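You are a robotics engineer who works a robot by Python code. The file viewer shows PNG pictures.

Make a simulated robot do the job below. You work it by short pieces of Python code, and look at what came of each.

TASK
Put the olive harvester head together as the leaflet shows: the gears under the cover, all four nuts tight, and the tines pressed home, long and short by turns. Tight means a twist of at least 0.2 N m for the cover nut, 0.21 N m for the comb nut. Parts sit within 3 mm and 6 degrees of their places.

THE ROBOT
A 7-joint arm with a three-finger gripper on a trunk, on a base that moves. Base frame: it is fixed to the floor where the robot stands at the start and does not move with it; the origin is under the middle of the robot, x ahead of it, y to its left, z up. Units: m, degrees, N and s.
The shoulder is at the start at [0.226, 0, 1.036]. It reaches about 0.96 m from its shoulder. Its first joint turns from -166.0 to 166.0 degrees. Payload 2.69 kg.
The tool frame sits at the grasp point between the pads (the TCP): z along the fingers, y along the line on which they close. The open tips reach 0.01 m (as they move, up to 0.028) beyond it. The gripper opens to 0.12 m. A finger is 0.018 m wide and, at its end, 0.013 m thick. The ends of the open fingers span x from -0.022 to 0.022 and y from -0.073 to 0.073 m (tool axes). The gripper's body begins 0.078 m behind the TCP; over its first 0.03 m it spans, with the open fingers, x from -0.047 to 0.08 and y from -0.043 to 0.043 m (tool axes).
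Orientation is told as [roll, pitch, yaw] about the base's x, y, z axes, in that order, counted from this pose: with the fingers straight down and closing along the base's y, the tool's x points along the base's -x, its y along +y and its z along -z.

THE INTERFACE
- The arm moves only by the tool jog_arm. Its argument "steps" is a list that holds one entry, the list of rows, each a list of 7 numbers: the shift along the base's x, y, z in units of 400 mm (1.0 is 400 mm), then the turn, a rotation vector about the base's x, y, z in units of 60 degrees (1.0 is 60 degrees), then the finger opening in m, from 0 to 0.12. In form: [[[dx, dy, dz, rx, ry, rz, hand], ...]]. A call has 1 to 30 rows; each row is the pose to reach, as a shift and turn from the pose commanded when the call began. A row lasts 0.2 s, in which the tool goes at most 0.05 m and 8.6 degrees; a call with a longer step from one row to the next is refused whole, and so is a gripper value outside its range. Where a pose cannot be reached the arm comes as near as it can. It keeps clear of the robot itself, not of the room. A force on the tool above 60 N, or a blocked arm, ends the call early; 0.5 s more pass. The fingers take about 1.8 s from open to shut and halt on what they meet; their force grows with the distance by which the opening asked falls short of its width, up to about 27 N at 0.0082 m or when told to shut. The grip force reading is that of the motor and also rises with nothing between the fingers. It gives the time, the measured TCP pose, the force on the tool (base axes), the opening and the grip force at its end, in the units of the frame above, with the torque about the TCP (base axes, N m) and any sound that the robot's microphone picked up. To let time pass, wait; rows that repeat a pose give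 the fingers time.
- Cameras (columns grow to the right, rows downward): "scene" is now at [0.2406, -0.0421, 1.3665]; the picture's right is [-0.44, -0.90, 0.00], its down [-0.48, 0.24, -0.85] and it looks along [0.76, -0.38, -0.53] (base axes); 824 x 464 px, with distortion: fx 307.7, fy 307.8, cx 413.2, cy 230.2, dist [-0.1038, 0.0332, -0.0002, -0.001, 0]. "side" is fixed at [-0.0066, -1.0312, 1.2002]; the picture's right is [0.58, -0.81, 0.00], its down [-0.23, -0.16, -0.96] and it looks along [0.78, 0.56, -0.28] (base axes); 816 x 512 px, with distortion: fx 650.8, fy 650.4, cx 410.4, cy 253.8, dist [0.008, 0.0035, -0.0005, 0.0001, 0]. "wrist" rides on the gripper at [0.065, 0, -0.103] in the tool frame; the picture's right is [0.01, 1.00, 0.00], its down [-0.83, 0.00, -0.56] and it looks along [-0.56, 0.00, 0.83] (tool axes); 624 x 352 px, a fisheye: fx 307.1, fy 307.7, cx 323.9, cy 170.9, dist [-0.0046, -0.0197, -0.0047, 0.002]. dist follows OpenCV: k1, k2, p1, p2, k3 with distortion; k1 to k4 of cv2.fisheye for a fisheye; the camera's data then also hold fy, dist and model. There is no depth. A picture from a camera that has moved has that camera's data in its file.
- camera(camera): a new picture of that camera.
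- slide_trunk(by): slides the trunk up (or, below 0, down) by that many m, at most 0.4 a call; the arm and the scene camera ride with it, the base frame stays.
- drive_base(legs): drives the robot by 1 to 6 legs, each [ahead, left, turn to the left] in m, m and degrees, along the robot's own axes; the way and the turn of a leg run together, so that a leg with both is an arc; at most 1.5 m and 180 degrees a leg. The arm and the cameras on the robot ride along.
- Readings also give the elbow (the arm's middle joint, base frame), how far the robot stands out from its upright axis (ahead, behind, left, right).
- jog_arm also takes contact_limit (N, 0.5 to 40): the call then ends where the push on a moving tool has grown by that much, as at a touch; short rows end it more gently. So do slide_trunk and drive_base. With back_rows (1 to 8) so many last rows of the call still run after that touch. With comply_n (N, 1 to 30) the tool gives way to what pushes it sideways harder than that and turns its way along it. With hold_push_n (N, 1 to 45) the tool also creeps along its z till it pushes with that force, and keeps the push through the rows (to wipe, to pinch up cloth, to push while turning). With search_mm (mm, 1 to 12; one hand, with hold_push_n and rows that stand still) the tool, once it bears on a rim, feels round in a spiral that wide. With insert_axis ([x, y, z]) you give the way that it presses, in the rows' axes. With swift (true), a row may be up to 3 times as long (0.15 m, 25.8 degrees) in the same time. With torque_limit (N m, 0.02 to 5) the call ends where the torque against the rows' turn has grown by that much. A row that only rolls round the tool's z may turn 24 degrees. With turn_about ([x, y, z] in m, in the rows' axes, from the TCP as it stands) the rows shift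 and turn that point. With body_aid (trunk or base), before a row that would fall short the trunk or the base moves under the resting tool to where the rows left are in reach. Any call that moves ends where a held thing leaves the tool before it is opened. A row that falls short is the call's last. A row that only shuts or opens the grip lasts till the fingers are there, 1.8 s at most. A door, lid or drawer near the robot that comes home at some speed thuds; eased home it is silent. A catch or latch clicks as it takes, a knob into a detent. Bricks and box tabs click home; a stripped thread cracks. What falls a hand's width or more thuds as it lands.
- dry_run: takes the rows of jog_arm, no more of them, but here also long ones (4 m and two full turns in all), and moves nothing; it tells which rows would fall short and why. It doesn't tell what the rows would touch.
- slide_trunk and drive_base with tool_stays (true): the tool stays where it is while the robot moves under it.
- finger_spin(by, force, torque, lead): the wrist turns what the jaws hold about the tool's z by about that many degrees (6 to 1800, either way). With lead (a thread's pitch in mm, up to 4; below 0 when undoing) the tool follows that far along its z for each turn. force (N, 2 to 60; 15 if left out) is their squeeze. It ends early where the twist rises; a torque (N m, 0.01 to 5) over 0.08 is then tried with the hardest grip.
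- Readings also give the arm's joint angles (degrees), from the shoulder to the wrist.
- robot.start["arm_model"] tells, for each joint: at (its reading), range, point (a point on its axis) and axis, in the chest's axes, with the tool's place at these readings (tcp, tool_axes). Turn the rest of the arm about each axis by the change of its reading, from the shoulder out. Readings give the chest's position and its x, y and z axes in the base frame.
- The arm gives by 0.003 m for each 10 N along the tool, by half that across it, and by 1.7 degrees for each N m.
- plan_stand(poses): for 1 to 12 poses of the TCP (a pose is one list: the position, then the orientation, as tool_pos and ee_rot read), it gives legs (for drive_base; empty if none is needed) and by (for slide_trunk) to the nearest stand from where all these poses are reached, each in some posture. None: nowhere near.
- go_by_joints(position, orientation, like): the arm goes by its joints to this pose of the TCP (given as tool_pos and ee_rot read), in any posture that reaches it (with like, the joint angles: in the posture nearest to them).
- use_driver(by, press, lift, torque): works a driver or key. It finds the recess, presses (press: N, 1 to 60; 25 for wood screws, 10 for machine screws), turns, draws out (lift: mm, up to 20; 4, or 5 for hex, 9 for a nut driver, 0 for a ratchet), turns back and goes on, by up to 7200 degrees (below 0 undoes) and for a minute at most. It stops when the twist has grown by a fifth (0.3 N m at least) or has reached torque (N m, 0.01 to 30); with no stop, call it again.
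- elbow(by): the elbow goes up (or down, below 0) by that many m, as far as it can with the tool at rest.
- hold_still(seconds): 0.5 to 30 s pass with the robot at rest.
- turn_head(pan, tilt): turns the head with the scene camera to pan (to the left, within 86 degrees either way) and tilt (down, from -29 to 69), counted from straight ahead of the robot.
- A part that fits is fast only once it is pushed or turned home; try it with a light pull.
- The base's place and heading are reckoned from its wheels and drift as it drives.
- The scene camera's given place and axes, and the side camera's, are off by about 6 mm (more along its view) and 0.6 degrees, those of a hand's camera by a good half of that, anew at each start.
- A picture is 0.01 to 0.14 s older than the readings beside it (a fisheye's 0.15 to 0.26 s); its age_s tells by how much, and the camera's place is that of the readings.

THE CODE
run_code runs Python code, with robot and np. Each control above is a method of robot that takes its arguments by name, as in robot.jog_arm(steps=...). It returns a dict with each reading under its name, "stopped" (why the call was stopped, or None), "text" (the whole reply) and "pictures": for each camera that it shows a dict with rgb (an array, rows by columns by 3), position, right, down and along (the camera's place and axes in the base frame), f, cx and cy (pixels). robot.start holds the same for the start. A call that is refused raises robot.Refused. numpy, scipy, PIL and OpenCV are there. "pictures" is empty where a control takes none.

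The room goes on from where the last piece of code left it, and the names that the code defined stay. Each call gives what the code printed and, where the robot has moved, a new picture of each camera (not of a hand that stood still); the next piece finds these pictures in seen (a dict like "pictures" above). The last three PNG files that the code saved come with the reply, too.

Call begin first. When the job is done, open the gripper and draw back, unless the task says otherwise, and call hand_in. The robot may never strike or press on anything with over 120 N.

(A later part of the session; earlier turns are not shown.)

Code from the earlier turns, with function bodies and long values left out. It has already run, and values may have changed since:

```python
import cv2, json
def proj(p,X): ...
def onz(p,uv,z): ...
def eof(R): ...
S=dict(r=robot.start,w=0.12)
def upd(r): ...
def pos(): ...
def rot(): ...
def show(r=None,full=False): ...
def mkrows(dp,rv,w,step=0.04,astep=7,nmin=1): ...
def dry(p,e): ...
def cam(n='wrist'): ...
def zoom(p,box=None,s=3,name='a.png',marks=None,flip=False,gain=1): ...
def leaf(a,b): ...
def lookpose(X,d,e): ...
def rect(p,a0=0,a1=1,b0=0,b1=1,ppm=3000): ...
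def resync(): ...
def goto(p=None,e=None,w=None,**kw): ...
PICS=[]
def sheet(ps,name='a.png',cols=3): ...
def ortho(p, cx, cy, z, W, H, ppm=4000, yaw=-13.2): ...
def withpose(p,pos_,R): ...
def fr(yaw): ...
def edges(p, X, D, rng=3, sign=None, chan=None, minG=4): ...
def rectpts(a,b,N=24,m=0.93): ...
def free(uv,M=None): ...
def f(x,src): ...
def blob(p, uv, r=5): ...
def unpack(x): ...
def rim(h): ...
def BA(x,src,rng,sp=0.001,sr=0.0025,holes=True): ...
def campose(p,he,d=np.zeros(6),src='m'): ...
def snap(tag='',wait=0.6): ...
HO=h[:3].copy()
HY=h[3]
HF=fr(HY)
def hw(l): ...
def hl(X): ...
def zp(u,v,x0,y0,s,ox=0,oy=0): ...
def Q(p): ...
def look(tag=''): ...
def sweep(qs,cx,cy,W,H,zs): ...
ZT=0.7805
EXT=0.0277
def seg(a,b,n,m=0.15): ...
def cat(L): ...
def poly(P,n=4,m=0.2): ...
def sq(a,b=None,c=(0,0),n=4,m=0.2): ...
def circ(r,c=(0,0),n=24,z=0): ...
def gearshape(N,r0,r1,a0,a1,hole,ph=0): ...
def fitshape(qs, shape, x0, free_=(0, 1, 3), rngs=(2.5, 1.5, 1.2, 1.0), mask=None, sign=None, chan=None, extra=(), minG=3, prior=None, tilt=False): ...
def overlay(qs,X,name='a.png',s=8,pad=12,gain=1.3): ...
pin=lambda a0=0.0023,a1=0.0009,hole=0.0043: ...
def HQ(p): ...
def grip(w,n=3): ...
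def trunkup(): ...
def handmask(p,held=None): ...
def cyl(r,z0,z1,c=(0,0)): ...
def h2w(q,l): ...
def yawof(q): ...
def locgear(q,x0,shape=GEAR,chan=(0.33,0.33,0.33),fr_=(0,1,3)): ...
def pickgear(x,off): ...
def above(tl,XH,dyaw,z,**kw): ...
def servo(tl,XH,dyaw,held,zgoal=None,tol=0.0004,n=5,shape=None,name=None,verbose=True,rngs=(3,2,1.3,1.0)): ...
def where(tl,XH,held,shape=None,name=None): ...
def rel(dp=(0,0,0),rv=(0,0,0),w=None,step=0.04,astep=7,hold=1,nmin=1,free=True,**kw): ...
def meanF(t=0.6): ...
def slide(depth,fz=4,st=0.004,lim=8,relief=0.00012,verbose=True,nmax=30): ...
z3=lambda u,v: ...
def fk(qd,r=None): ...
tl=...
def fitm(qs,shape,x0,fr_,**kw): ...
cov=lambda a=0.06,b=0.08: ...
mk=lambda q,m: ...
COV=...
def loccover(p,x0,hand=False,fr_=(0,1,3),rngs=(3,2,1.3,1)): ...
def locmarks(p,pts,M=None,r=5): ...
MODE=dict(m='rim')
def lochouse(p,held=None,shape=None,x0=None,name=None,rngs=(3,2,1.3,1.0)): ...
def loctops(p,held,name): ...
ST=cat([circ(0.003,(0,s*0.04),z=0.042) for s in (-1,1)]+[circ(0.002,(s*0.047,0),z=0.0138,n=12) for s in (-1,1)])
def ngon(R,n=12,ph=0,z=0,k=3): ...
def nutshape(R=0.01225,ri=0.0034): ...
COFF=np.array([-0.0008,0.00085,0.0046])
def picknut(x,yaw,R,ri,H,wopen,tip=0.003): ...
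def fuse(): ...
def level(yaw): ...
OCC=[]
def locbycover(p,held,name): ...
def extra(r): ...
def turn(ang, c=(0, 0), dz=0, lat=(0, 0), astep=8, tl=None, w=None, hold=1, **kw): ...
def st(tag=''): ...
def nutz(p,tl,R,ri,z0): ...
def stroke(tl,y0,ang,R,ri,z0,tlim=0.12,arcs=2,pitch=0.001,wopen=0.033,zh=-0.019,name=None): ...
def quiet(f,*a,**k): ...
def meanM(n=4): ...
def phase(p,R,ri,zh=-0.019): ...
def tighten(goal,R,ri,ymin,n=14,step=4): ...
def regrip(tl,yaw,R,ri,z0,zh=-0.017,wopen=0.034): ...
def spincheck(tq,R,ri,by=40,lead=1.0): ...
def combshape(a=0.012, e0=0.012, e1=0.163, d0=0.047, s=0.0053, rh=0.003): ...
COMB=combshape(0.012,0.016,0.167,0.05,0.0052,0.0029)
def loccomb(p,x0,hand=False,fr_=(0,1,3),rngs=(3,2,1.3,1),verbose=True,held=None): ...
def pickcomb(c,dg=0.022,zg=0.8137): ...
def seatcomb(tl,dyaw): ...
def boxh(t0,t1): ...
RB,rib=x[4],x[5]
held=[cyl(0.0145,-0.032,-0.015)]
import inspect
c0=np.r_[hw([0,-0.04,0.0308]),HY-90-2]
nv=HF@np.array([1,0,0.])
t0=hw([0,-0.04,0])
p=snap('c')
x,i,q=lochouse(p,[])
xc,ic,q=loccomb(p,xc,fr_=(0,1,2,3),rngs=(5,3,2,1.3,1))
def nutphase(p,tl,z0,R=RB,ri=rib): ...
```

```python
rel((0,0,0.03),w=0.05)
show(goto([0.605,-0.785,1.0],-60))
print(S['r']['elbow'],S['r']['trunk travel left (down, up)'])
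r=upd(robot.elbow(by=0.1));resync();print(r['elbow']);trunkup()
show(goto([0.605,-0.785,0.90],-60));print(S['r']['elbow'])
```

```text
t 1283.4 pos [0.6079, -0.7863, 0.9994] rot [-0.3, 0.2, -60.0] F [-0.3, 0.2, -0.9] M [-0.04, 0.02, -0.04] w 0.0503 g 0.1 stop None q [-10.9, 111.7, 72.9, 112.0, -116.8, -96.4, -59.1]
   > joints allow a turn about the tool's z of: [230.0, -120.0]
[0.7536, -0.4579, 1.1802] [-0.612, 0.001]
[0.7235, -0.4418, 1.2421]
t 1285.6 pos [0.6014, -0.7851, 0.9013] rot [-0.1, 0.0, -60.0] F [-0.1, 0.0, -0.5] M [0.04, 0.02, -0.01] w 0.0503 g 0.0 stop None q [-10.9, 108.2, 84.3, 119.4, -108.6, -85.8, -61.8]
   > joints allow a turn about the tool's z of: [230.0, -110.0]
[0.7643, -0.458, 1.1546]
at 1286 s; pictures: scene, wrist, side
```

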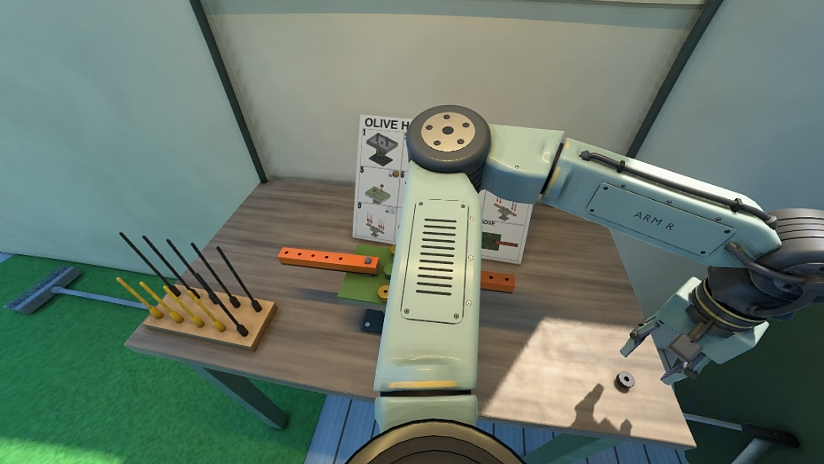

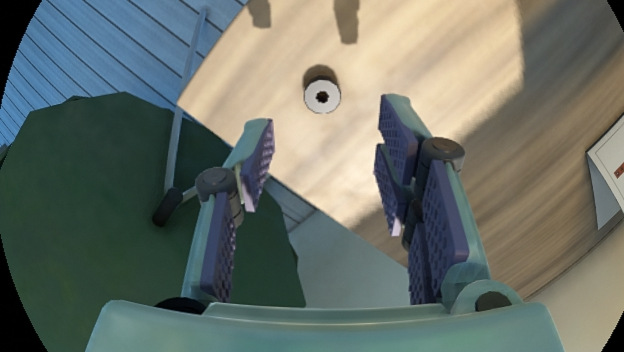

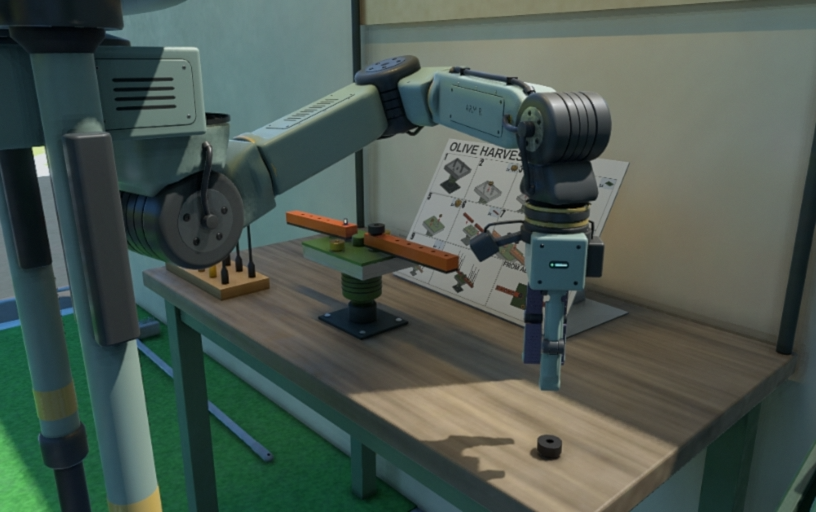

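```python
q=look('nut');c=onz(q,np.array([[322.5,96.5]]),ZT+0.0155)[0];print(c)
best=None
for y0 in (0,10,20):
    x,i=fitm([q],nutshape(RB,rib),np.r_[c,y0],(0,1,3),rngs=(3,2,1.3,1))
    if best is None or i['med']<best[1]['med']: best=(x,i)
x,i=best;overlay([q],i['X'],'a.png')
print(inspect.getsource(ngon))
r=upd(robot.elbow(by=0.05));resync();print(r['elbow']);trunkup()
```

```text
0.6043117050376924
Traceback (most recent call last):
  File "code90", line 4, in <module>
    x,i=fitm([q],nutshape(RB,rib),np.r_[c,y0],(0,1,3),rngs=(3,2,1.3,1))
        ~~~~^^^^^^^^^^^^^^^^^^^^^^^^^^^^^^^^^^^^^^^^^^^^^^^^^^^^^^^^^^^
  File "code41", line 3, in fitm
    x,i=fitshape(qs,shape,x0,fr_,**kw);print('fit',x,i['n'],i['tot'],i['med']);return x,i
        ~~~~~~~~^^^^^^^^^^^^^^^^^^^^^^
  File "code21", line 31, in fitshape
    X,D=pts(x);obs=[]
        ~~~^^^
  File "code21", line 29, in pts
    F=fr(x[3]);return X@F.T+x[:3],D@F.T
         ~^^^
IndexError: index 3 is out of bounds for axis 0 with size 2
at 1286 s; pictures: scene, wrist, side
```

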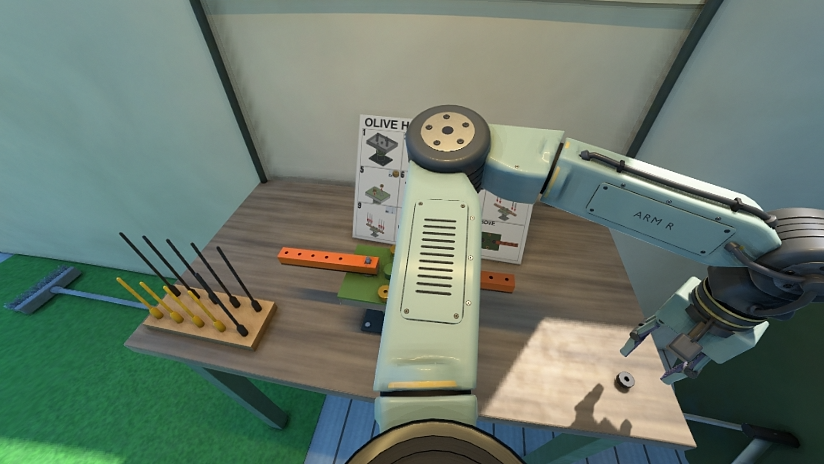

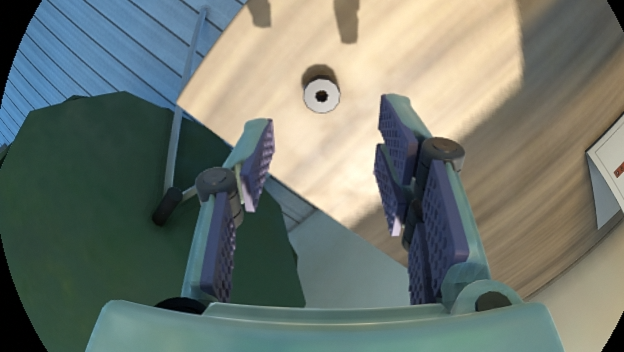

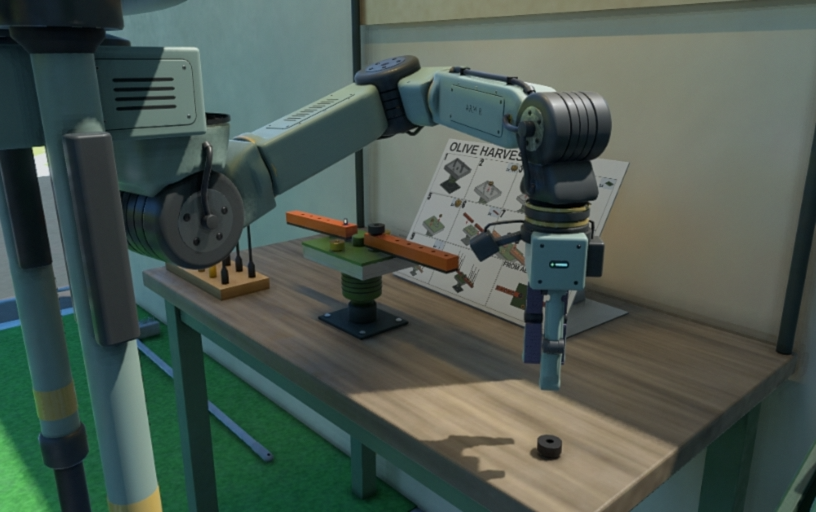

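```python
c=onz(q,np.array([322.3,96.3]),ZT+0.0155);print(c)
best=None
for y0 in (0,10,20):
    x,i=fitm([q],nutshape(RB,rib),np.r_[c,y0],(0,1,3),rngs=(3,2,1.3,1))
    if best is None or i['med']<best[1]['med']: best=(x,i)
x,i=best;overlay([q],i['X'],'a.png')
r=upd(robot.elbow(by=0.05));resync();print(r['elbow']);trunkup()
```

```text
[ 0.6041 -0.7923  0.796 ]
fit [ 0.6034 -0.7928  0.796   5.5347] 52 52 0.33
fit [ 0.6034 -0.7929  0.796  10.9206] 52 52 0.33
fit [ 0.6034 -0.7928  0.796  11.6057] 52 52 0.33
[0.7447, -0.4598, 1.1998]
at 1287 s; pictures: scene, wrist, side, a.png
```

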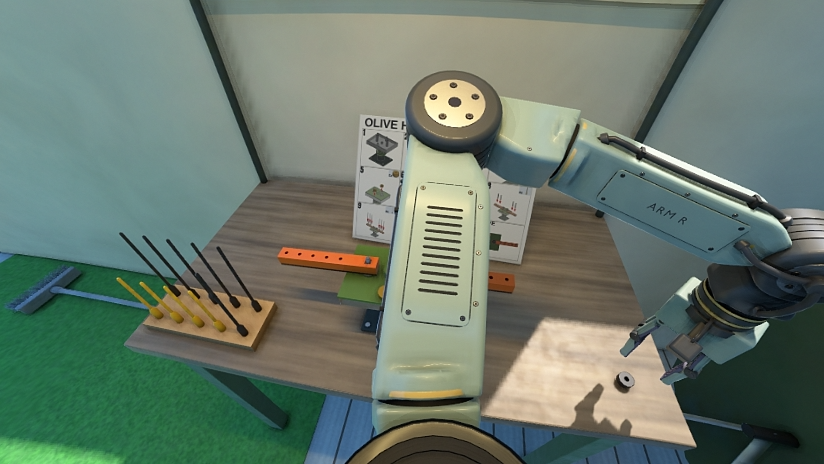

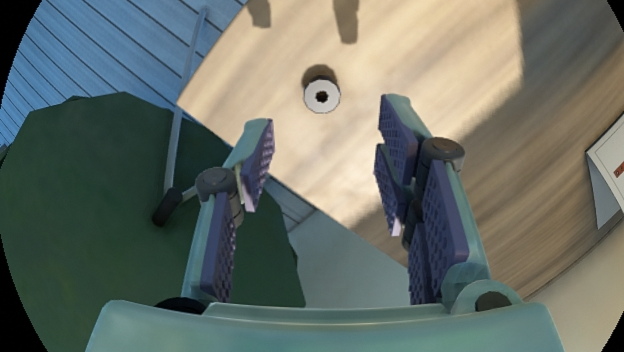

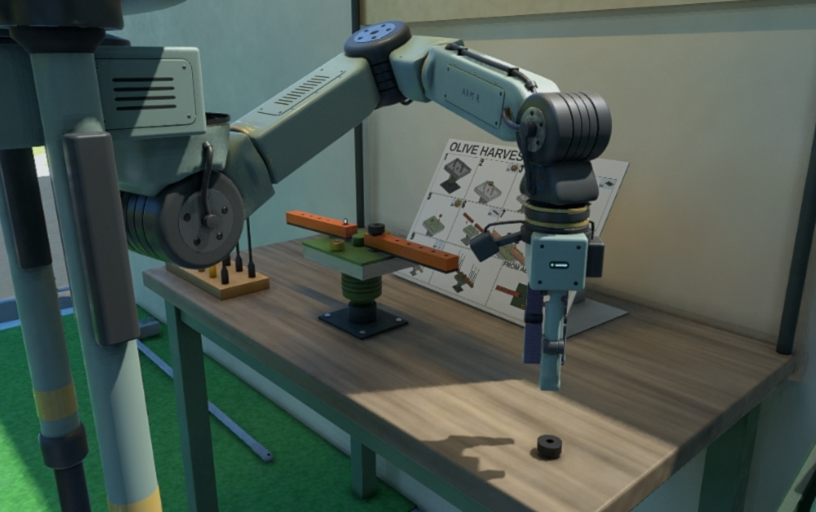

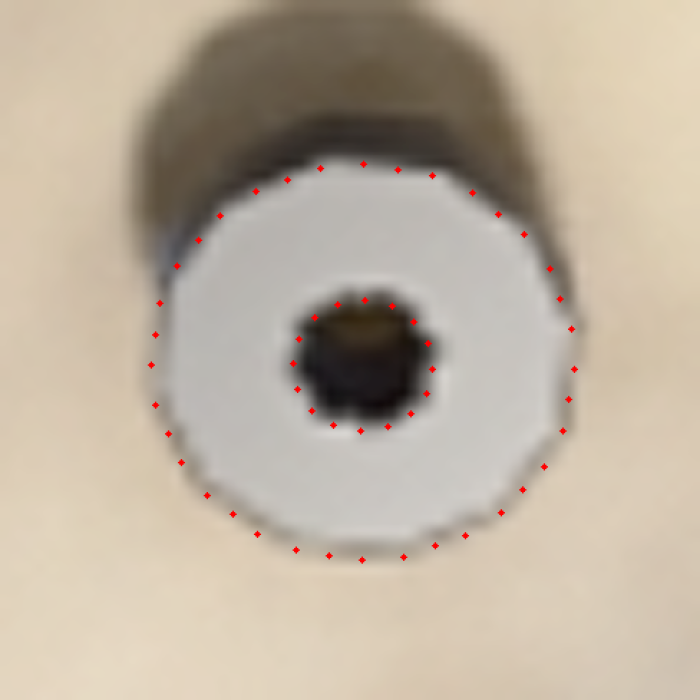

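```python
XH=picknut(x,-64,RB,rib,0.0155,0.042)
print(XH,S['r']['elbow'])
```

```text
fit [ 0.6032 -0.7917  0.796   8.4013] 52 52 0.23
fit [ 0.6033 -0.7921  0.796  10.9031] 52 52 0.25
[ 0.3562 -0.8475 -0.2127] [ -0.0744   0.1272 -64.1812] [-0.14, -0.39, -0.26]
fit [ 0.6033 -0.7921  0.796   8.0916] 52 52 0.27
[ 0.2744 -0.8392 -0.264 ] [ -0.0722   0.1259 -64.1781] [0.24, -0.16, -0.24]
fit [ 0.6026 -0.7911  0.796   7.9018] 52 52 0.22
[-0.889   0.7203  0.7759] [ -0.1065   0.1171 -64.1606] [-0.12, -0.27, -0.11]
fit [ 0.6031 -0.7923  0.796   9.4332] 52 52 0.23
[ 0.0282 -0.211  -0.257 ] [ -0.0674   0.1322 -64.1483] [0.11, 0.25, -0.21]
t 1296.0 pos [0.603, -0.7917, 0.8114] rot [-0.1, 0.1, -64.1] F [-0.7, 0.2, 0.9] M [0.01, 0.01, 0.0] w 0.0257 g 26.8 stop None q [-7.9, 103.6, 96.3, 120.0, -99.1, -77.9, -59.3]
   > mean force: [-0.08, 0.16, 0.04]
   > joints allow a turn about the tool's z of: [230.0, -110.0]
fit [ 0.0003  0.0012 -0.0155 73.1132] 52 52 0.4
t 1298.0 pos [0.6038, -0.7909, 0.8604] rot [-0.1, 0.1, -64.1] F [0.7, 1.0, -1.0] M [0.01, 0.01, -0.04] w 0.0257 g 27.1 stop None q [-9.2, 107.4, 90.2, 119.3, -105.4, -81.5, -57.8]
   > joints allow a turn about the tool's z of: [230.0, -120.0]
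fit [ 0.0003  0.0011 -0.0155 74.2911] 51 52 0.3
fit [ 0.0009  0.0011 -0.0165 73.1707] 52 52 0.26
[ 0.0003  0.0011 -0.0155 74.2911] [0.7644, -0.4715, 1.1393]
at 1299 s; pictures: scene, wrist, side, a.png
```

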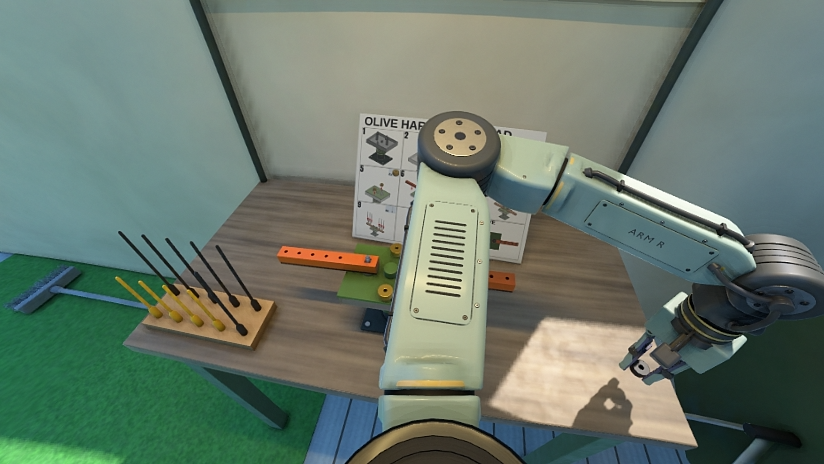

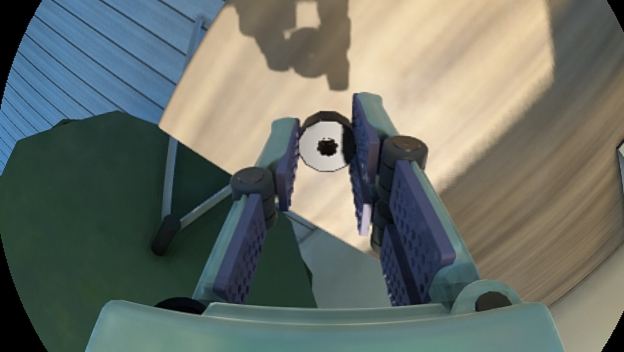

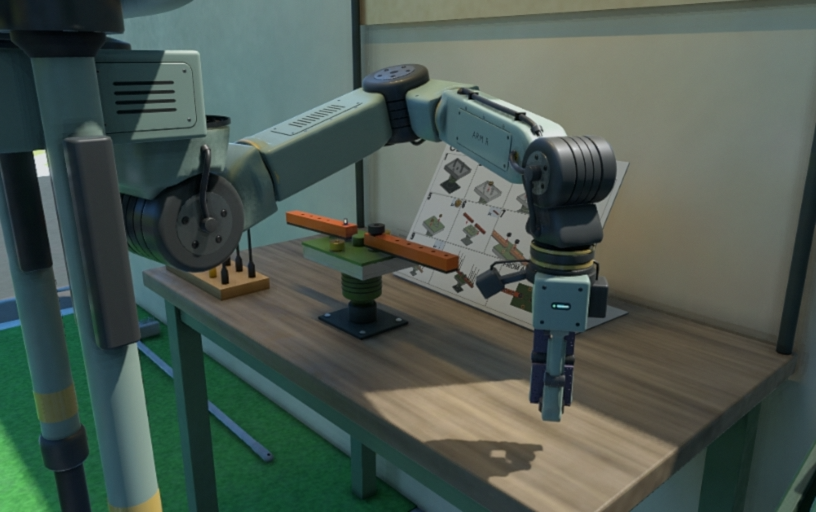

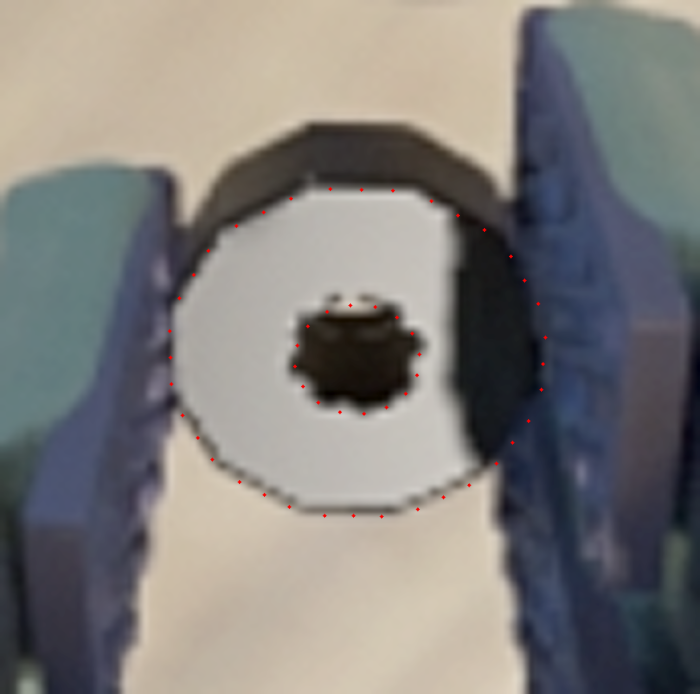

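```python
XH=np.array([0.0003,0.0011,-0.0155,0]);tl=(0,0.04)
OCC.append(cyl(0.015,0.03,0.047,(0,-0.04)))
rel((0,0,0.17))
above(tl,XH,-30,1.03)
show(above(tl,XH,90,1.0));print(S['r']['elbow'])
servo(tl,XH,None,held,zgoal=0.068,tol=0.0007,n=3)
servo(tl,XH,None,held,zgoal=0.0605,tol=0.0004,n=5,name='w.png');print(S['r']['joint angles'])
```

```text
!! off by [0.0014 0.0039 0.0033] [-0.2766 -0.1532 -0.0201]
!! off by [ 0.0017 -0.0014 -0.0052] [ 0.0436  0.1952 -0.0199]
t 1310.1 pos [0.7877, -0.3443, 0.9948] rot [0.2, 0.0, 77.4] F [0.8, 0.6, 0.4] M [-0.06, -0.03, -0.02] w 0.0257 g 27.0 stop None q [-90.4, 111.9, 69.6, 120.4, -119.3, -95.3, -125.9]
   > joints allow a turn about the tool's z of: [300.0, 0.0]
[0.5296, -0.0977, 1.1844]
0 err [-0.73  8.92 -3.62] 0 house [0.7 7.8 0.2] 31 0.13
1 err [-1.22 -5.41  0.46] 0 house [-0.6  0.  -0.5] 25 0.08
2 err [-0.6  -0.65  0.61] 0 house [-0.1  0.6  0.1] 25 0.13
0 err [-0.59 -0.55 -7.03] 0 house [-0.1  0.7 -0.1] 25 0.12
1 err [-0.7   0.09 -0.3 ] 0 house [-0.7  0.3 -0.1] 24 0.07
2 err [ 4.96 18.79 -0.18] 0 house [ 4.7 19.8  0.6] 34 0.14
3 err [ -3.54 -18.48  -1.66] 0 house [-0.6  0.8 -0.1] 26 0.09
4 err [-1.54 -1.51  0.24] 0 house [-0.1 -0.1 -0.1] 24 0.07
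[-90.6, 110.4, 70.5, 121.5, -117.7, -95.0, -126.1]
at 1320 s; pictures: scene, wrist, side, w.png
```

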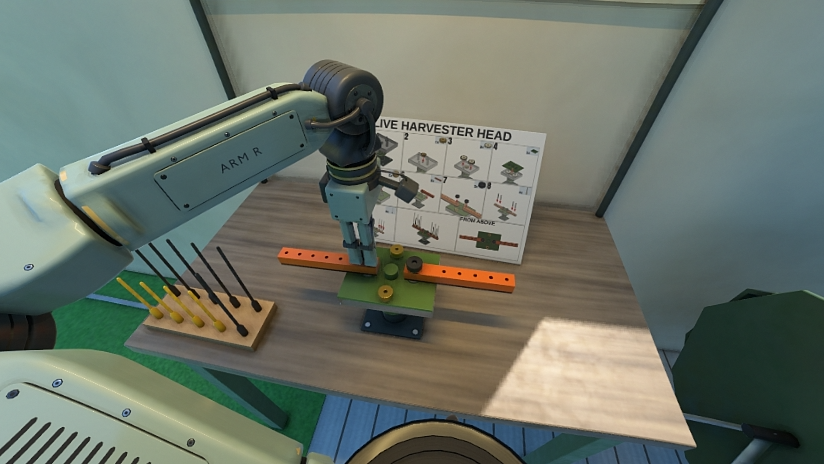

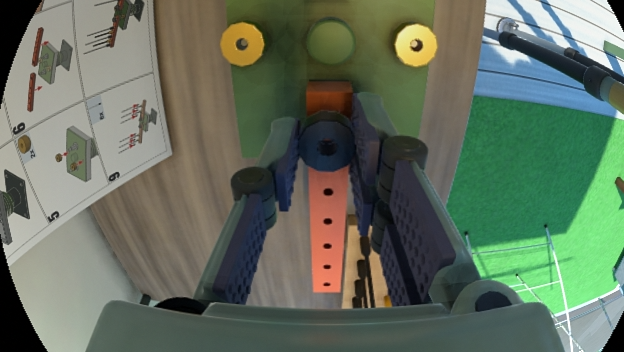

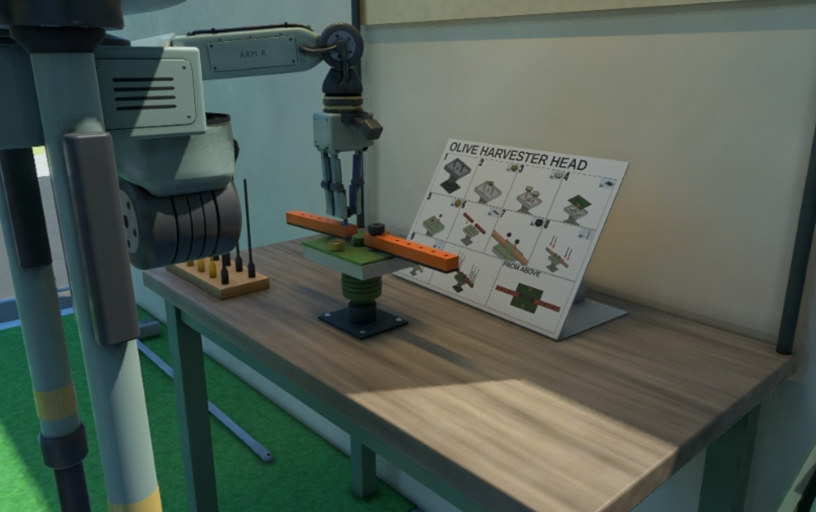

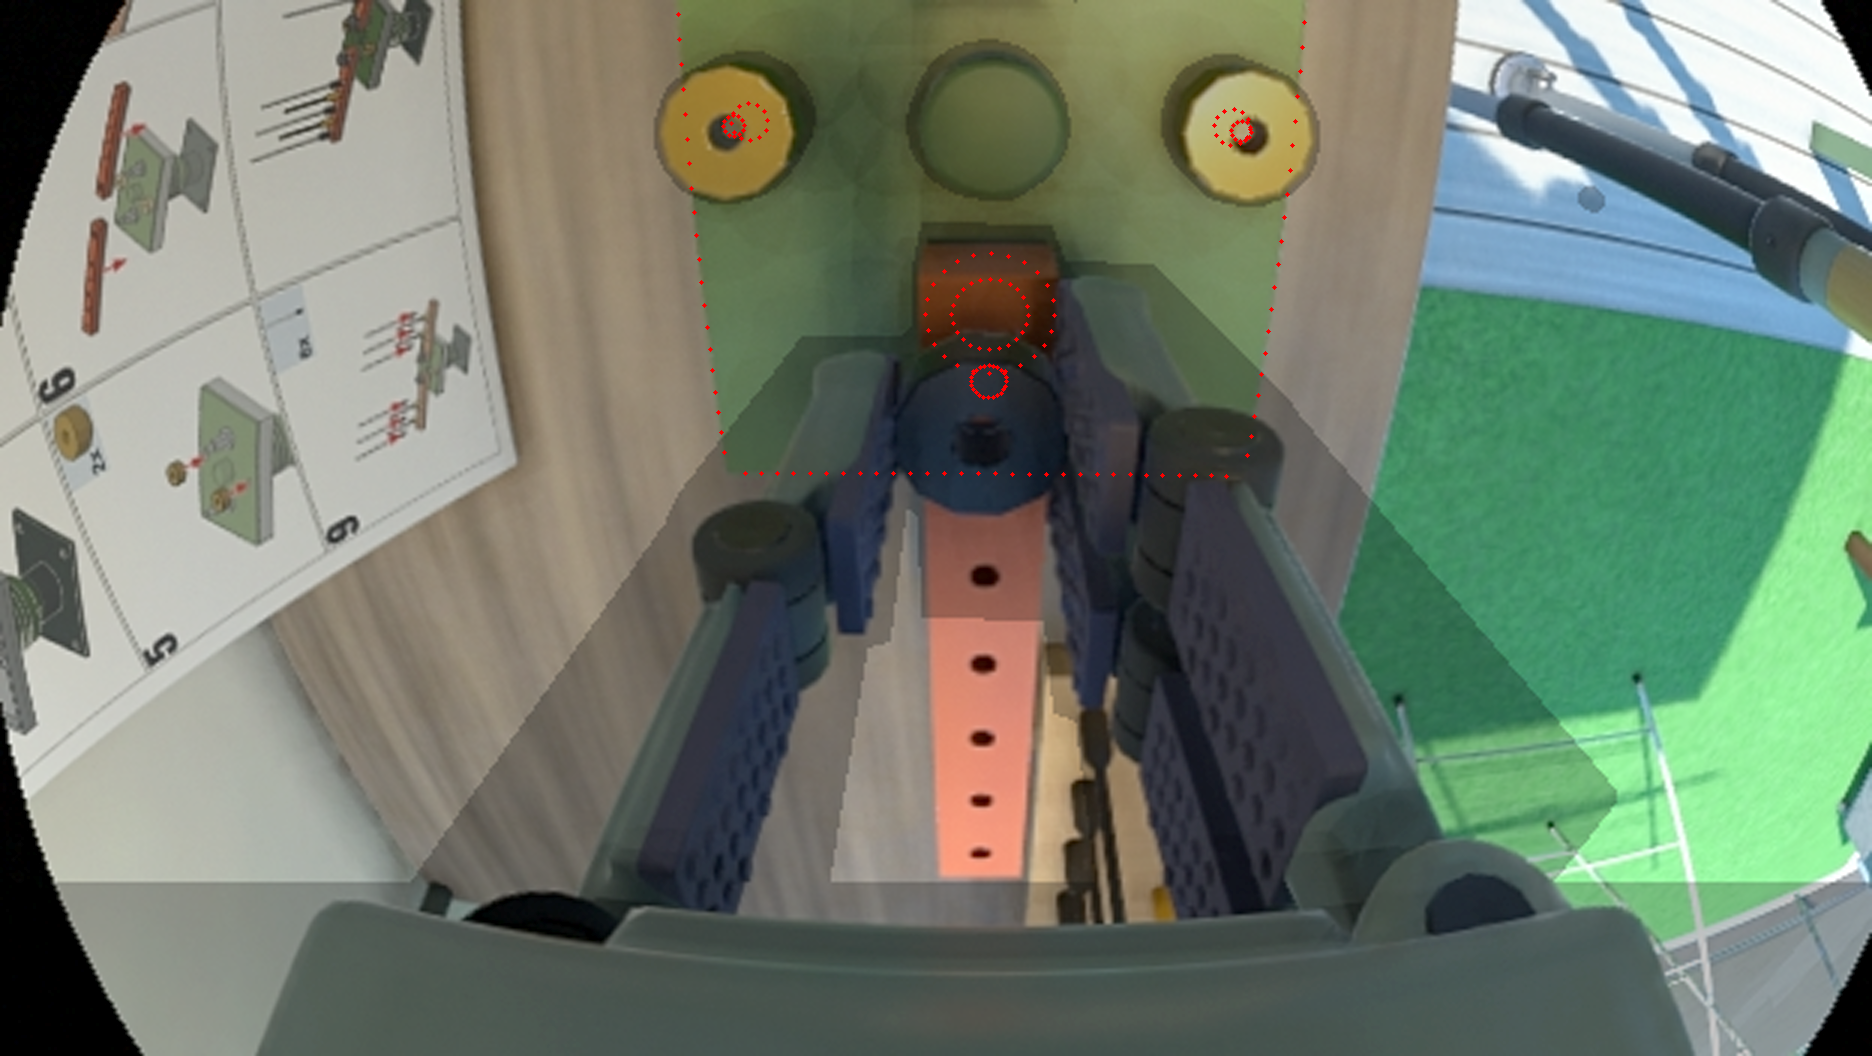

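```python
print(COFF, COV[0].min(0),COV[0].max(0), ST[0].min(0), ST[0].max(0))
pc=[p_ for p_ in PICS if p_.get('tag')=='c'][-1] if 'tag' in PICS[-1] else None
print(PICS[-1].keys())
x,i,q=lochouse(pc,[]);print(x,i['n'])
BN=[]
for s in (-1,1):
    nn=np.abs(ST[0][:,0]).max()-0.006
    c=x[:3]+fr(x[3])@[s*0.049,0,0.0185]
    y,j=fitm([q],circ(0.01225*0.983,n=36),np.r_[c,0],(0,1,2),rngs=(5,3,2,1.3,1));l=(y[:3]-x[:3])@fr(x[3]);print(l*1000);BN.append(j['X'])
overlay([q],np.vstack(BN),'a.png')
```

```text
[-0.0008  0.0008  0.0046] [-0.06 -0.08  0.  ] [0.06   0.08   0.0042] [-0.049  -0.043   0.0138] [0.049 0.043 0.042]
dict_keys(['position', 'right', 'down', 'along', 'f', 'cx', 'cy', 'fy', 'dist', 'model', 'age_s', 'rgb', 'tp', 'tR', 'cp', 'cR', 'tag', 'w', 'id', 'q', 'gR', 'gp'])
[  0.7757  -0.3824   0.9081 -12.7307] 30
fit [ 0.729  -0.3727  0.9243  0.    ] 36 36 0.18
[-47.7267  -0.7816  16.1704]
fit [ 0.8211 -0.3923  0.9301  0.    ] 36 36 0.15
[46.4424  0.3461 21.9677]
at 1320 s; pictures: a.png
```

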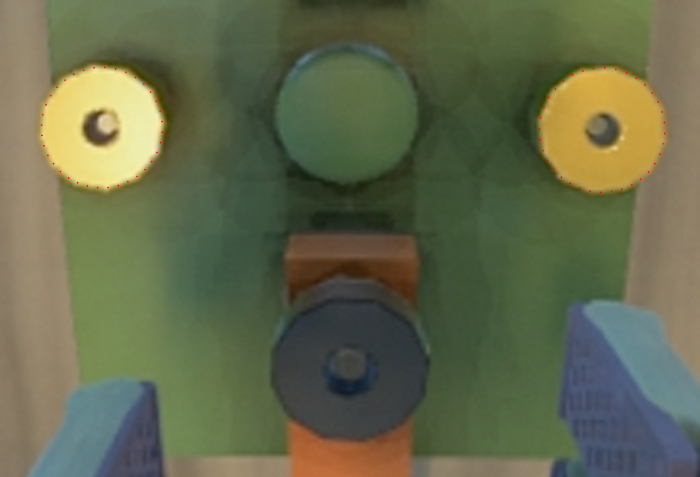

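```python
Xn,Dn=circ(0.01225*0.983,n=20)
def mkcov2(zb=0.0188,nb=0.0472):
    return (np.vstack([COV[0]+COFF,Xn+[nb,0,zb],Xn+[-nb,0,zb]]),np.vstack([COV[1],Dn,Dn]))
COV2=mkcov2();NC=len(COV[0])
def locbycover2(p,held,name):
    q=Q(p);M0=handmask(p,held);M=M0.copy()
    for P in OCC+[cyl(0.014,0.004,0.02)@HF.T+HO]+[cyl(0.0075,0.008,0.043,(0,s*0.04))@HF.T+HO for s in (-1,1)]:
        uv=proj(q,P);cv2.fillConvexPoly(M,cv2.convexHull(np.round(uv).astype(np.int32)),1)
    def mk(q,m):
        a=free(m,M);a[NC:]=free(m[NC:],M0);return a
    x,i=fitshape([q],COV2,np.r_[HO,HY],(0,1,2,3),rngs=(4,3,2,1.3,1),mask=mk)
    if name:
        qq=dict(q);qq['rgb']=(q['rgb']*(1-0.3*M[...,None])).astype(np.uint8);zoom(qq,None,3,name,marks=proj(q,np.r_[i['X'],ST[0]@fr(x[3]).T+x[:3]]),gain=1.3)
    assert np.linalg.norm(x[:3]-HO)<0.004,x
    return x,i,q
OCC.pop()   # was in housing frame by mistake
OCC.append(cyl(0.015,0.03,0.047,(0,-0.04))@HF.T+HO)
for p_ in [pp for pp in PICS[-60:] if pp['tag'] in('nut','where','servo') and pp['tp'][2]>0.96][::3]:
    a,i1,_=locbycover(p_,held,None);b,i2,_=locbycover2(p_,held,None)
    print(p_['tag'],((a[:3]-HO)*1000).round(1),i1['n'],((b[:3]-HO)*1000).round(1),i2['n'],i2['med'],round(b[3],2))
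MODE['f']=locbycover2
servo(tl,XH,None,held,zgoal=0.0605,tol=0.0004,n=5,name='w.png');print(S['r']['joint angles'])
```

```text
servo [-0.1 -1.5 -0. ] 52 [-0.1 -1.5 -0. ] 53 0.17 -12.8
servo [ 0.2 -0.1  0.5] 52 [ 0.2 -0.1  0.5] 52 0.14 -12.74
where [ 0.  -0.9  1.4] 53 [ 0.  -0.9  1.4] 53 0.09 -12.66
nut [-0.2  0.4  0.2] 63 [-0.2  0.5  0.3] 73 0.15 -12.69
nut [ 0.4 -1.1 -0.1] 60 [ 0.3 -1.1  0. ] 68 0.18 -12.69
nut [ 0.3 -0.7 -0.1] 61 [ 0.1 -0.7  0.1] 69 0.21 -12.73
nut [0.2 0.2 0.1] 60 [0.2 0.3 0.2] 70 0.17 -12.73
servo [-0.1  0.6  0.1] 25 [-0.1  0.4  0.1] 64 0.24 -12.62
servo [ 4.7 19.8  0.6] 34 [0.3 0.  0.6] 64 0.22 -12.7
0 err [-1.5  -1.25  0.36] 0 house [-0.   0.2 -0. ] 64 0.16
1 err [ 0.53 -1.42  1.45] 0 house [0.2 0.2 0.4] 64 0.26
2 err [ 0.55 -0.43  0.47] 0 house [ 0.1 -0.1 -0.5] 64 0.24
3 err [0.65 0.52 0.59] 0 house [0.5 0.5 0.8] 67 0.23
4 err [-0.3   0.62  0.66] 0 house [-0.   0.5 -0. ] 65 0.23
[-90.6, 110.5, 70.4, 121.8, -117.8, -94.9, -126.5]
at 1325 s; pictures: scene, wrist, side, w.png
```

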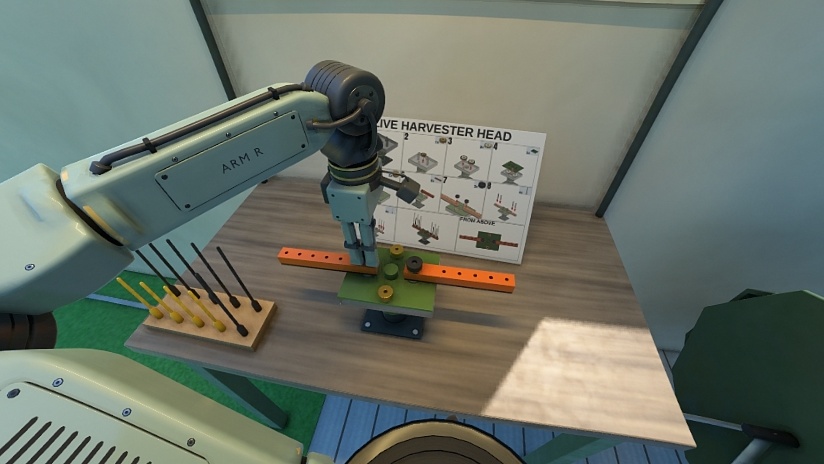

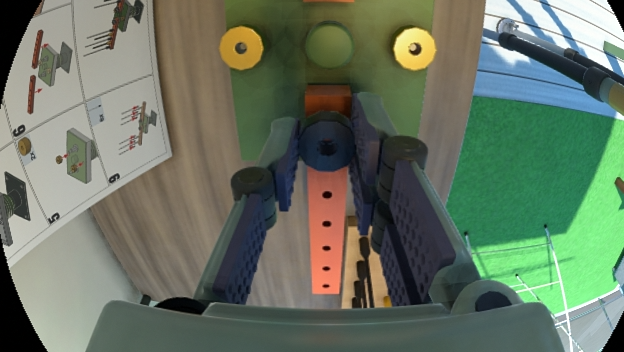

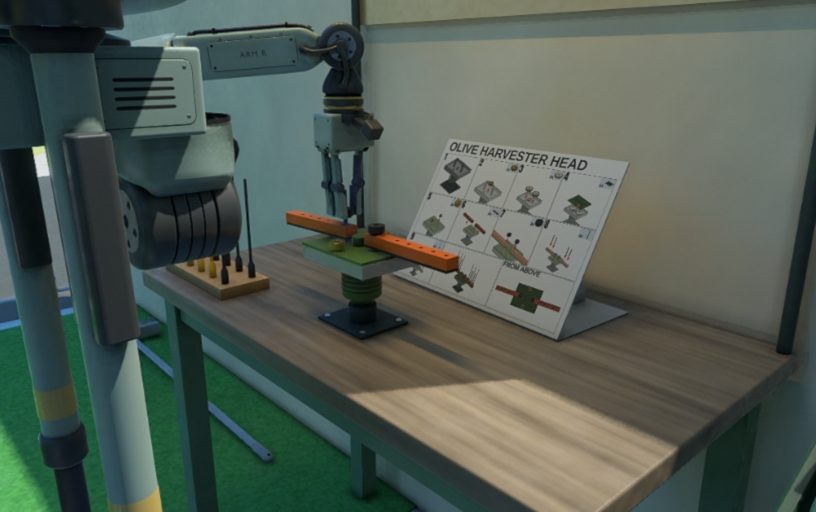

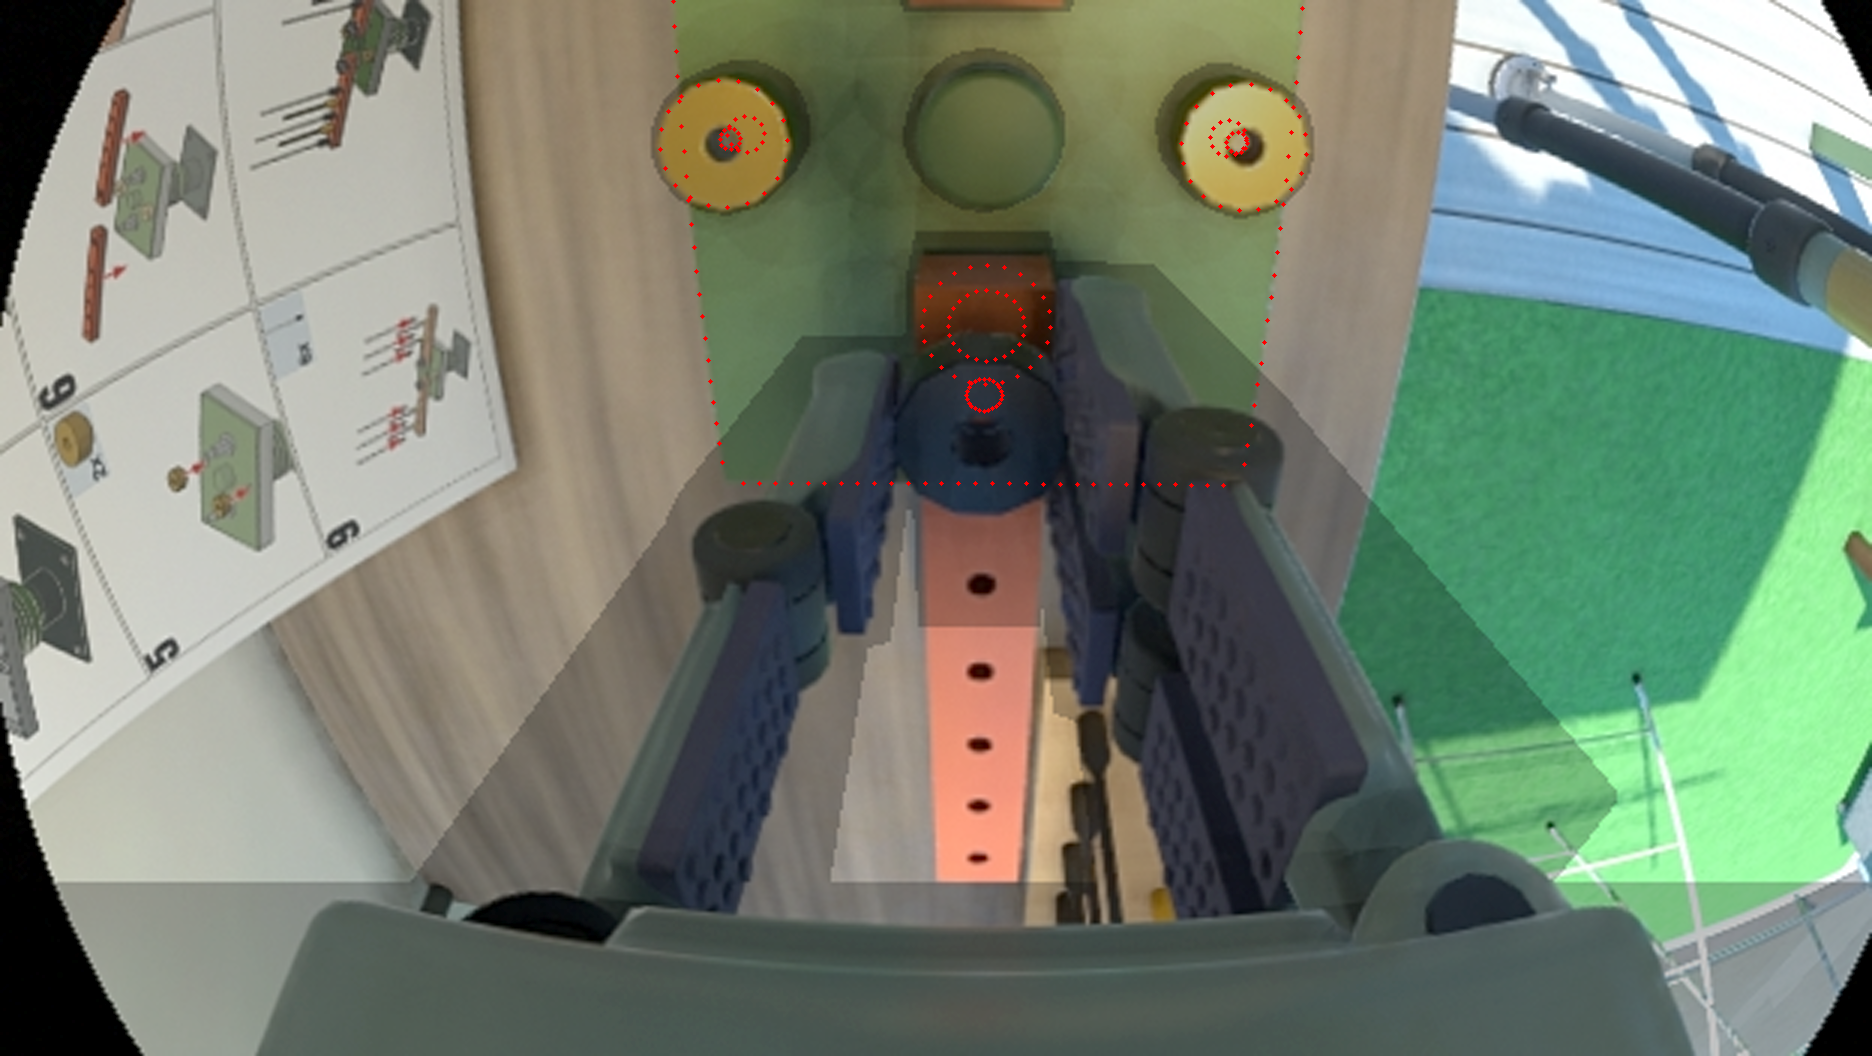

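```python
F=slide(0.011,fz=3,st=0.0015,lim=6)
l=where(tl,XH,held)
if l[2]<0.0545:
    for k in range(5):
        r=turn(-48,XH[:2],dz=0.00125*50/360+np.clip((3.0-F[2])*0.0002,-0.0006,0.0006),lat=np.where(abs(F[:2])>1,F[:2],0)*0.00012,tl=0.15)
        ex=extra(r);M=r['moment'];F=meanF();st(' turn');print(ex,M)
        if r['stopped']: break
    l=where(tl,XH,held)
print(S['r']['joint angles'],S['r']['elbow'])
```

```text
z 0.9821 F [0.08 0.38 0.  ] M [-0.03, -0.01, 0.0]  []
z 0.9801 F [-0.24 -0.24 -0.22] M [-0.04, 0.01, 0.02]  []
z 0.9789 F [-0.13  0.01 -0.28] M [-0.01, -0.01, 0.01]  []
z 0.9782 F [-0.89 -2.12  0.23] M [-0.05, 0.04, 0.02]  []
z 0.9747 F [-3.99 -0.89 -0.97] M [-0.01, 0.06, 0.04]  []
z 0.9747 F [-0.51  3.01  0.07] M [0.05, 0.02, 0.03]  []
z 0.9747 F [-0.55 -0.42  0.05] M [-0.02, 0.01, -0.01] stop []
held point from target (housing frame, mm) [-0.03 -0.19 51.77] yaw 90.01 64 0.24
 turn z 0.9753 yaw 29.2 F [-3.88, 0.44, 2.48] M [-0.07, -0.02, 0.07] w 0.0257 g 27.1 []
[] [-0.03, 0.03, 0.04]
 turn z 0.975 yaw -18.8 F [2.35, 3.55, 2.76] M [-0.04, 0.04, 0.04] w 0.0257 g 26.8 []
[] [-0.06, 0.07, 0.06]
 turn z 0.9746 yaw -66.8 F [0.53, 0.54, 2.71] M [-0.02, 0.07, 0.04] w 0.0257 g 27.6 []
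[] [0.0, 0.05, 0.04]
 turn z 0.9757 yaw -114.6 F [0.01, -1.89, 3.0] M [0.01, -0.02, -0.01] w 0.0257 g 26.8 []
[] [0.02, 0.05, 0.0]
 turn z 0.9744 yaw -162.8 F [0.33, -2.9, 5.23] M [0.03, 0.03, 0.06] w 0.0257 g 26.7 []
[] [-0.05, 0.08, 0.06]
held point from target (housing frame, mm) [ 0.02  0.12 50.51] yaw -150.26 84 0.29
[-89.0, 104.2, 68.4, 122.5, -114.1, -99.6, 111.3] [0.5429, -0.0835, 1.1322]
at 1349 s; pictures: scene, wrist, side
```

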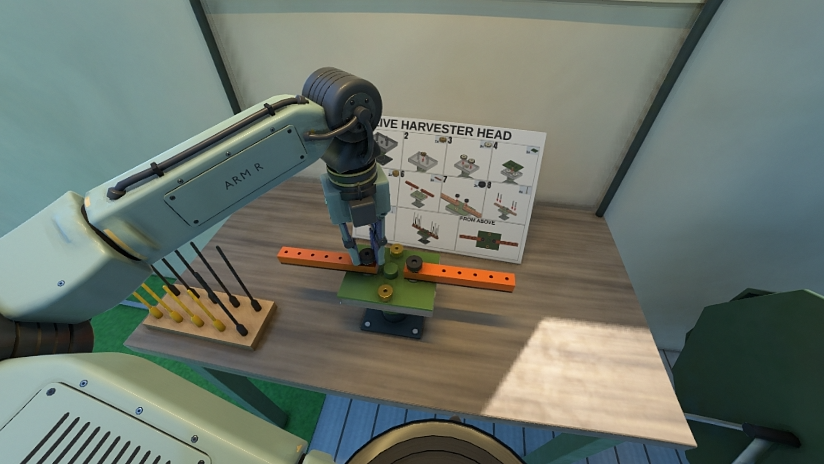

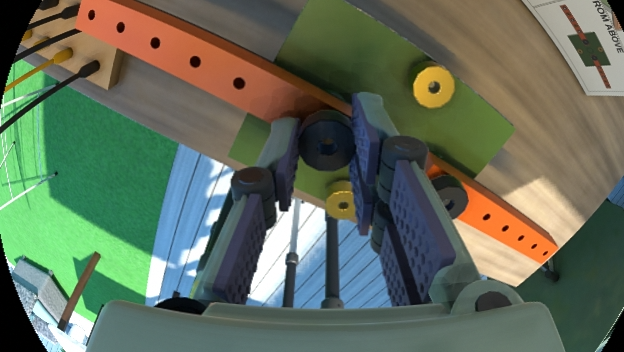

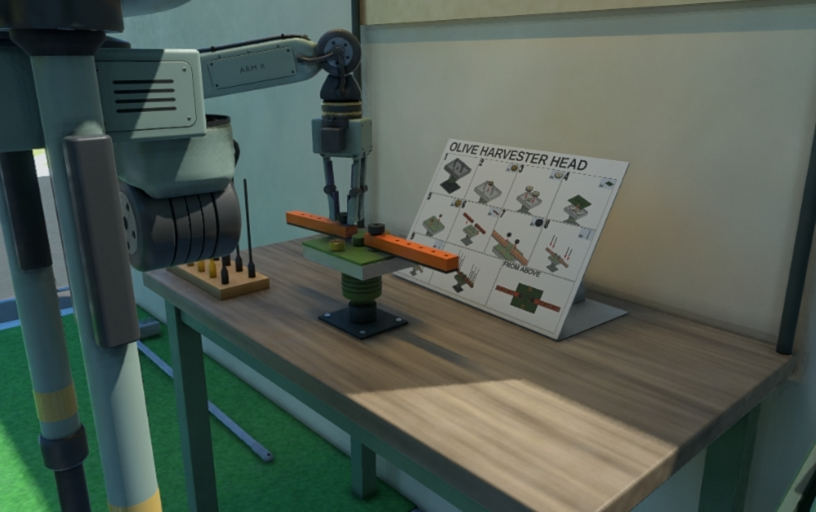

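```python
z=0.0512
for k in range(8):
    z,r=stroke(tl,55,220,RB,rib,z-0.0007,tlim=0.16,arcs=3,pitch=0.00125,wopen=0.037,zh=-0.016,name='n.png')
    if r['stopped']: break
print(S['r']['joint angles'],S['r']['elbow'])
```

```text
nut top 50.5 0.44 err [-0.17 -0.46 -0.45]
 grip z 0.9743 yaw 54.8 F [1.48, -0.43, 0.03] M [0.0, -0.05, -0.01] w 0.0256 g 27.0 []
 turn z 0.9749 yaw -18.5 F [2.67, -2.89, 0.26] M [0.04, -0.1, -0.02] w 0.0256 g 26.8 []
 turn z 0.9745 yaw -92.0 F [-2.44, -3.04, 0.03] M [-0.06, -0.05, 0.03] w 0.0256 g 26.6 []
 turn z 0.974 yaw -165.0 F [0.55, 0.59, -0.04] M [0.0, -0.01, -0.04] w 0.0256 g 26.8 []
nut top 49.56 0.29 err [ 0.    0.39 -0.13]
 grip z 0.9726 yaw 55.2 F [-0.28, 0.37, 0.03] M [0.02, 0.05, 0.07] w 0.0251 g 27.2 []
 turn z 0.973 yaw -18.3 F [2.91, 3.15, 2.81] M [0.06, -0.09, 0.02] w 0.0251 g 26.9 []
 turn z 0.9733 yaw -91.8 F [0.09, 0.82, -0.06] M [0.03, 0.02, -0.04] w 0.0251 g 26.8 []
 turn z 0.9719 yaw -164.9 F [2.86, 3.33, 0.23] M [-0.05, -0.04, 0.02] w 0.0251 g 27.6 []
nut top 48.98 0.41 err [-0.21 -0.5   0.89]
 grip z 0.9719 yaw 55.2 F [-1.04, 0.16, 0.03] M [0.03, 0.0, -0.04] w 0.0256 g 27.3 []
 turn z 0.9717 yaw -18.3 F [-0.26, -1.06, -0.11] M [-0.04, -0.05, -0.02] w 0.0256 g 26.7 []
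 turn z 0.9724 yaw -92.0 F [-3.93, -0.86, -0.04] M [0.01, 0.0, 0.01] w 0.0256 g 27.1 []
 turn z 0.9712 yaw -165.0 F [-1.17, -2.97, -0.09] M [-0.08, 0.01, 0.0] w 0.0256 g 27.1 []
nut top 47.89 0.4 err [ 0.6   0.21 -0.42]
 grip z 0.9704 yaw 55.1 F [-0.93, 0.19, 0.37] M [0.03, 0.08, 0.04] w 0.0253 g 26.8 []
 turn z 0.9707 yaw -18.5 F [-0.18, 3.77, 0.35] M [-0.06, 0.0, 0.03] w 0.0253 g 26.9 []
 turn z 0.9694 yaw -91.8 F [3.02, 2.54, 0.01] M [-0.05, 0.08, -0.03] w 0.0247 g 27.0 []
 turn z 0.9698 yaw -165.1 F [3.09, -2.55, -0.03] M [0.03, 0.02, 0.08] w 0.0247 g 27.3 []
nut top 47.49 0.45 err [0.62 0.06 0.7 ]
 grip z 0.9706 yaw 54.8 F [-0.47, -0.1, 0.1] M [0.02, 0.03, 0.0] w 0.0253 g 26.8 []
 turn z 0.9705 yaw -18.3 F [-0.36, 0.23, -0.05] M [-0.04, -0.03, -0.02] w 0.0253 g 27.0 []
 turn z 0.9708 yaw -91.8 F [3.26, 2.58, -0.17] M [0.0, -0.08, 0.0] w 0.0253 g 27.1 []
 turn z 0.9705 yaw -165.1 F [3.51, -3.35, 2.42] M [0.0, -0.05, 0.0] w 0.0253 g 26.9 []
nut top 46.6 0.34 err [ 0.23 -0.53  0.9 ]
 grip z 0.9689 yaw 55.2 F [0.49, -0.81, 0.04] M [-0.04, -0.01, 0.04] w 0.0251 g 27.0 []
 turn z 0.9687 yaw -18.4 F [4.11, 2.97, 0.34] M [-0.04, 0.08, 0.01] w 0.0251 g 25.8 []
 turn z 0.9686 yaw -53.7 F [0.21, 0.05, 1.12] M [0.0, -0.12, -0.07] w 0.0251 g 27.1 []
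['stopped in row 6: the torque grew by the amount asked; the commanded pose is now the measured one'] [0.02, -0.04, -0.07]
[-88.5, 102.5, 68.2, 123.5, -112.5, -100.3, 1.1] [0.5471, -0.0831, 1.1263]
at 1469 s; pictures: scene, wrist, side, n.png
```

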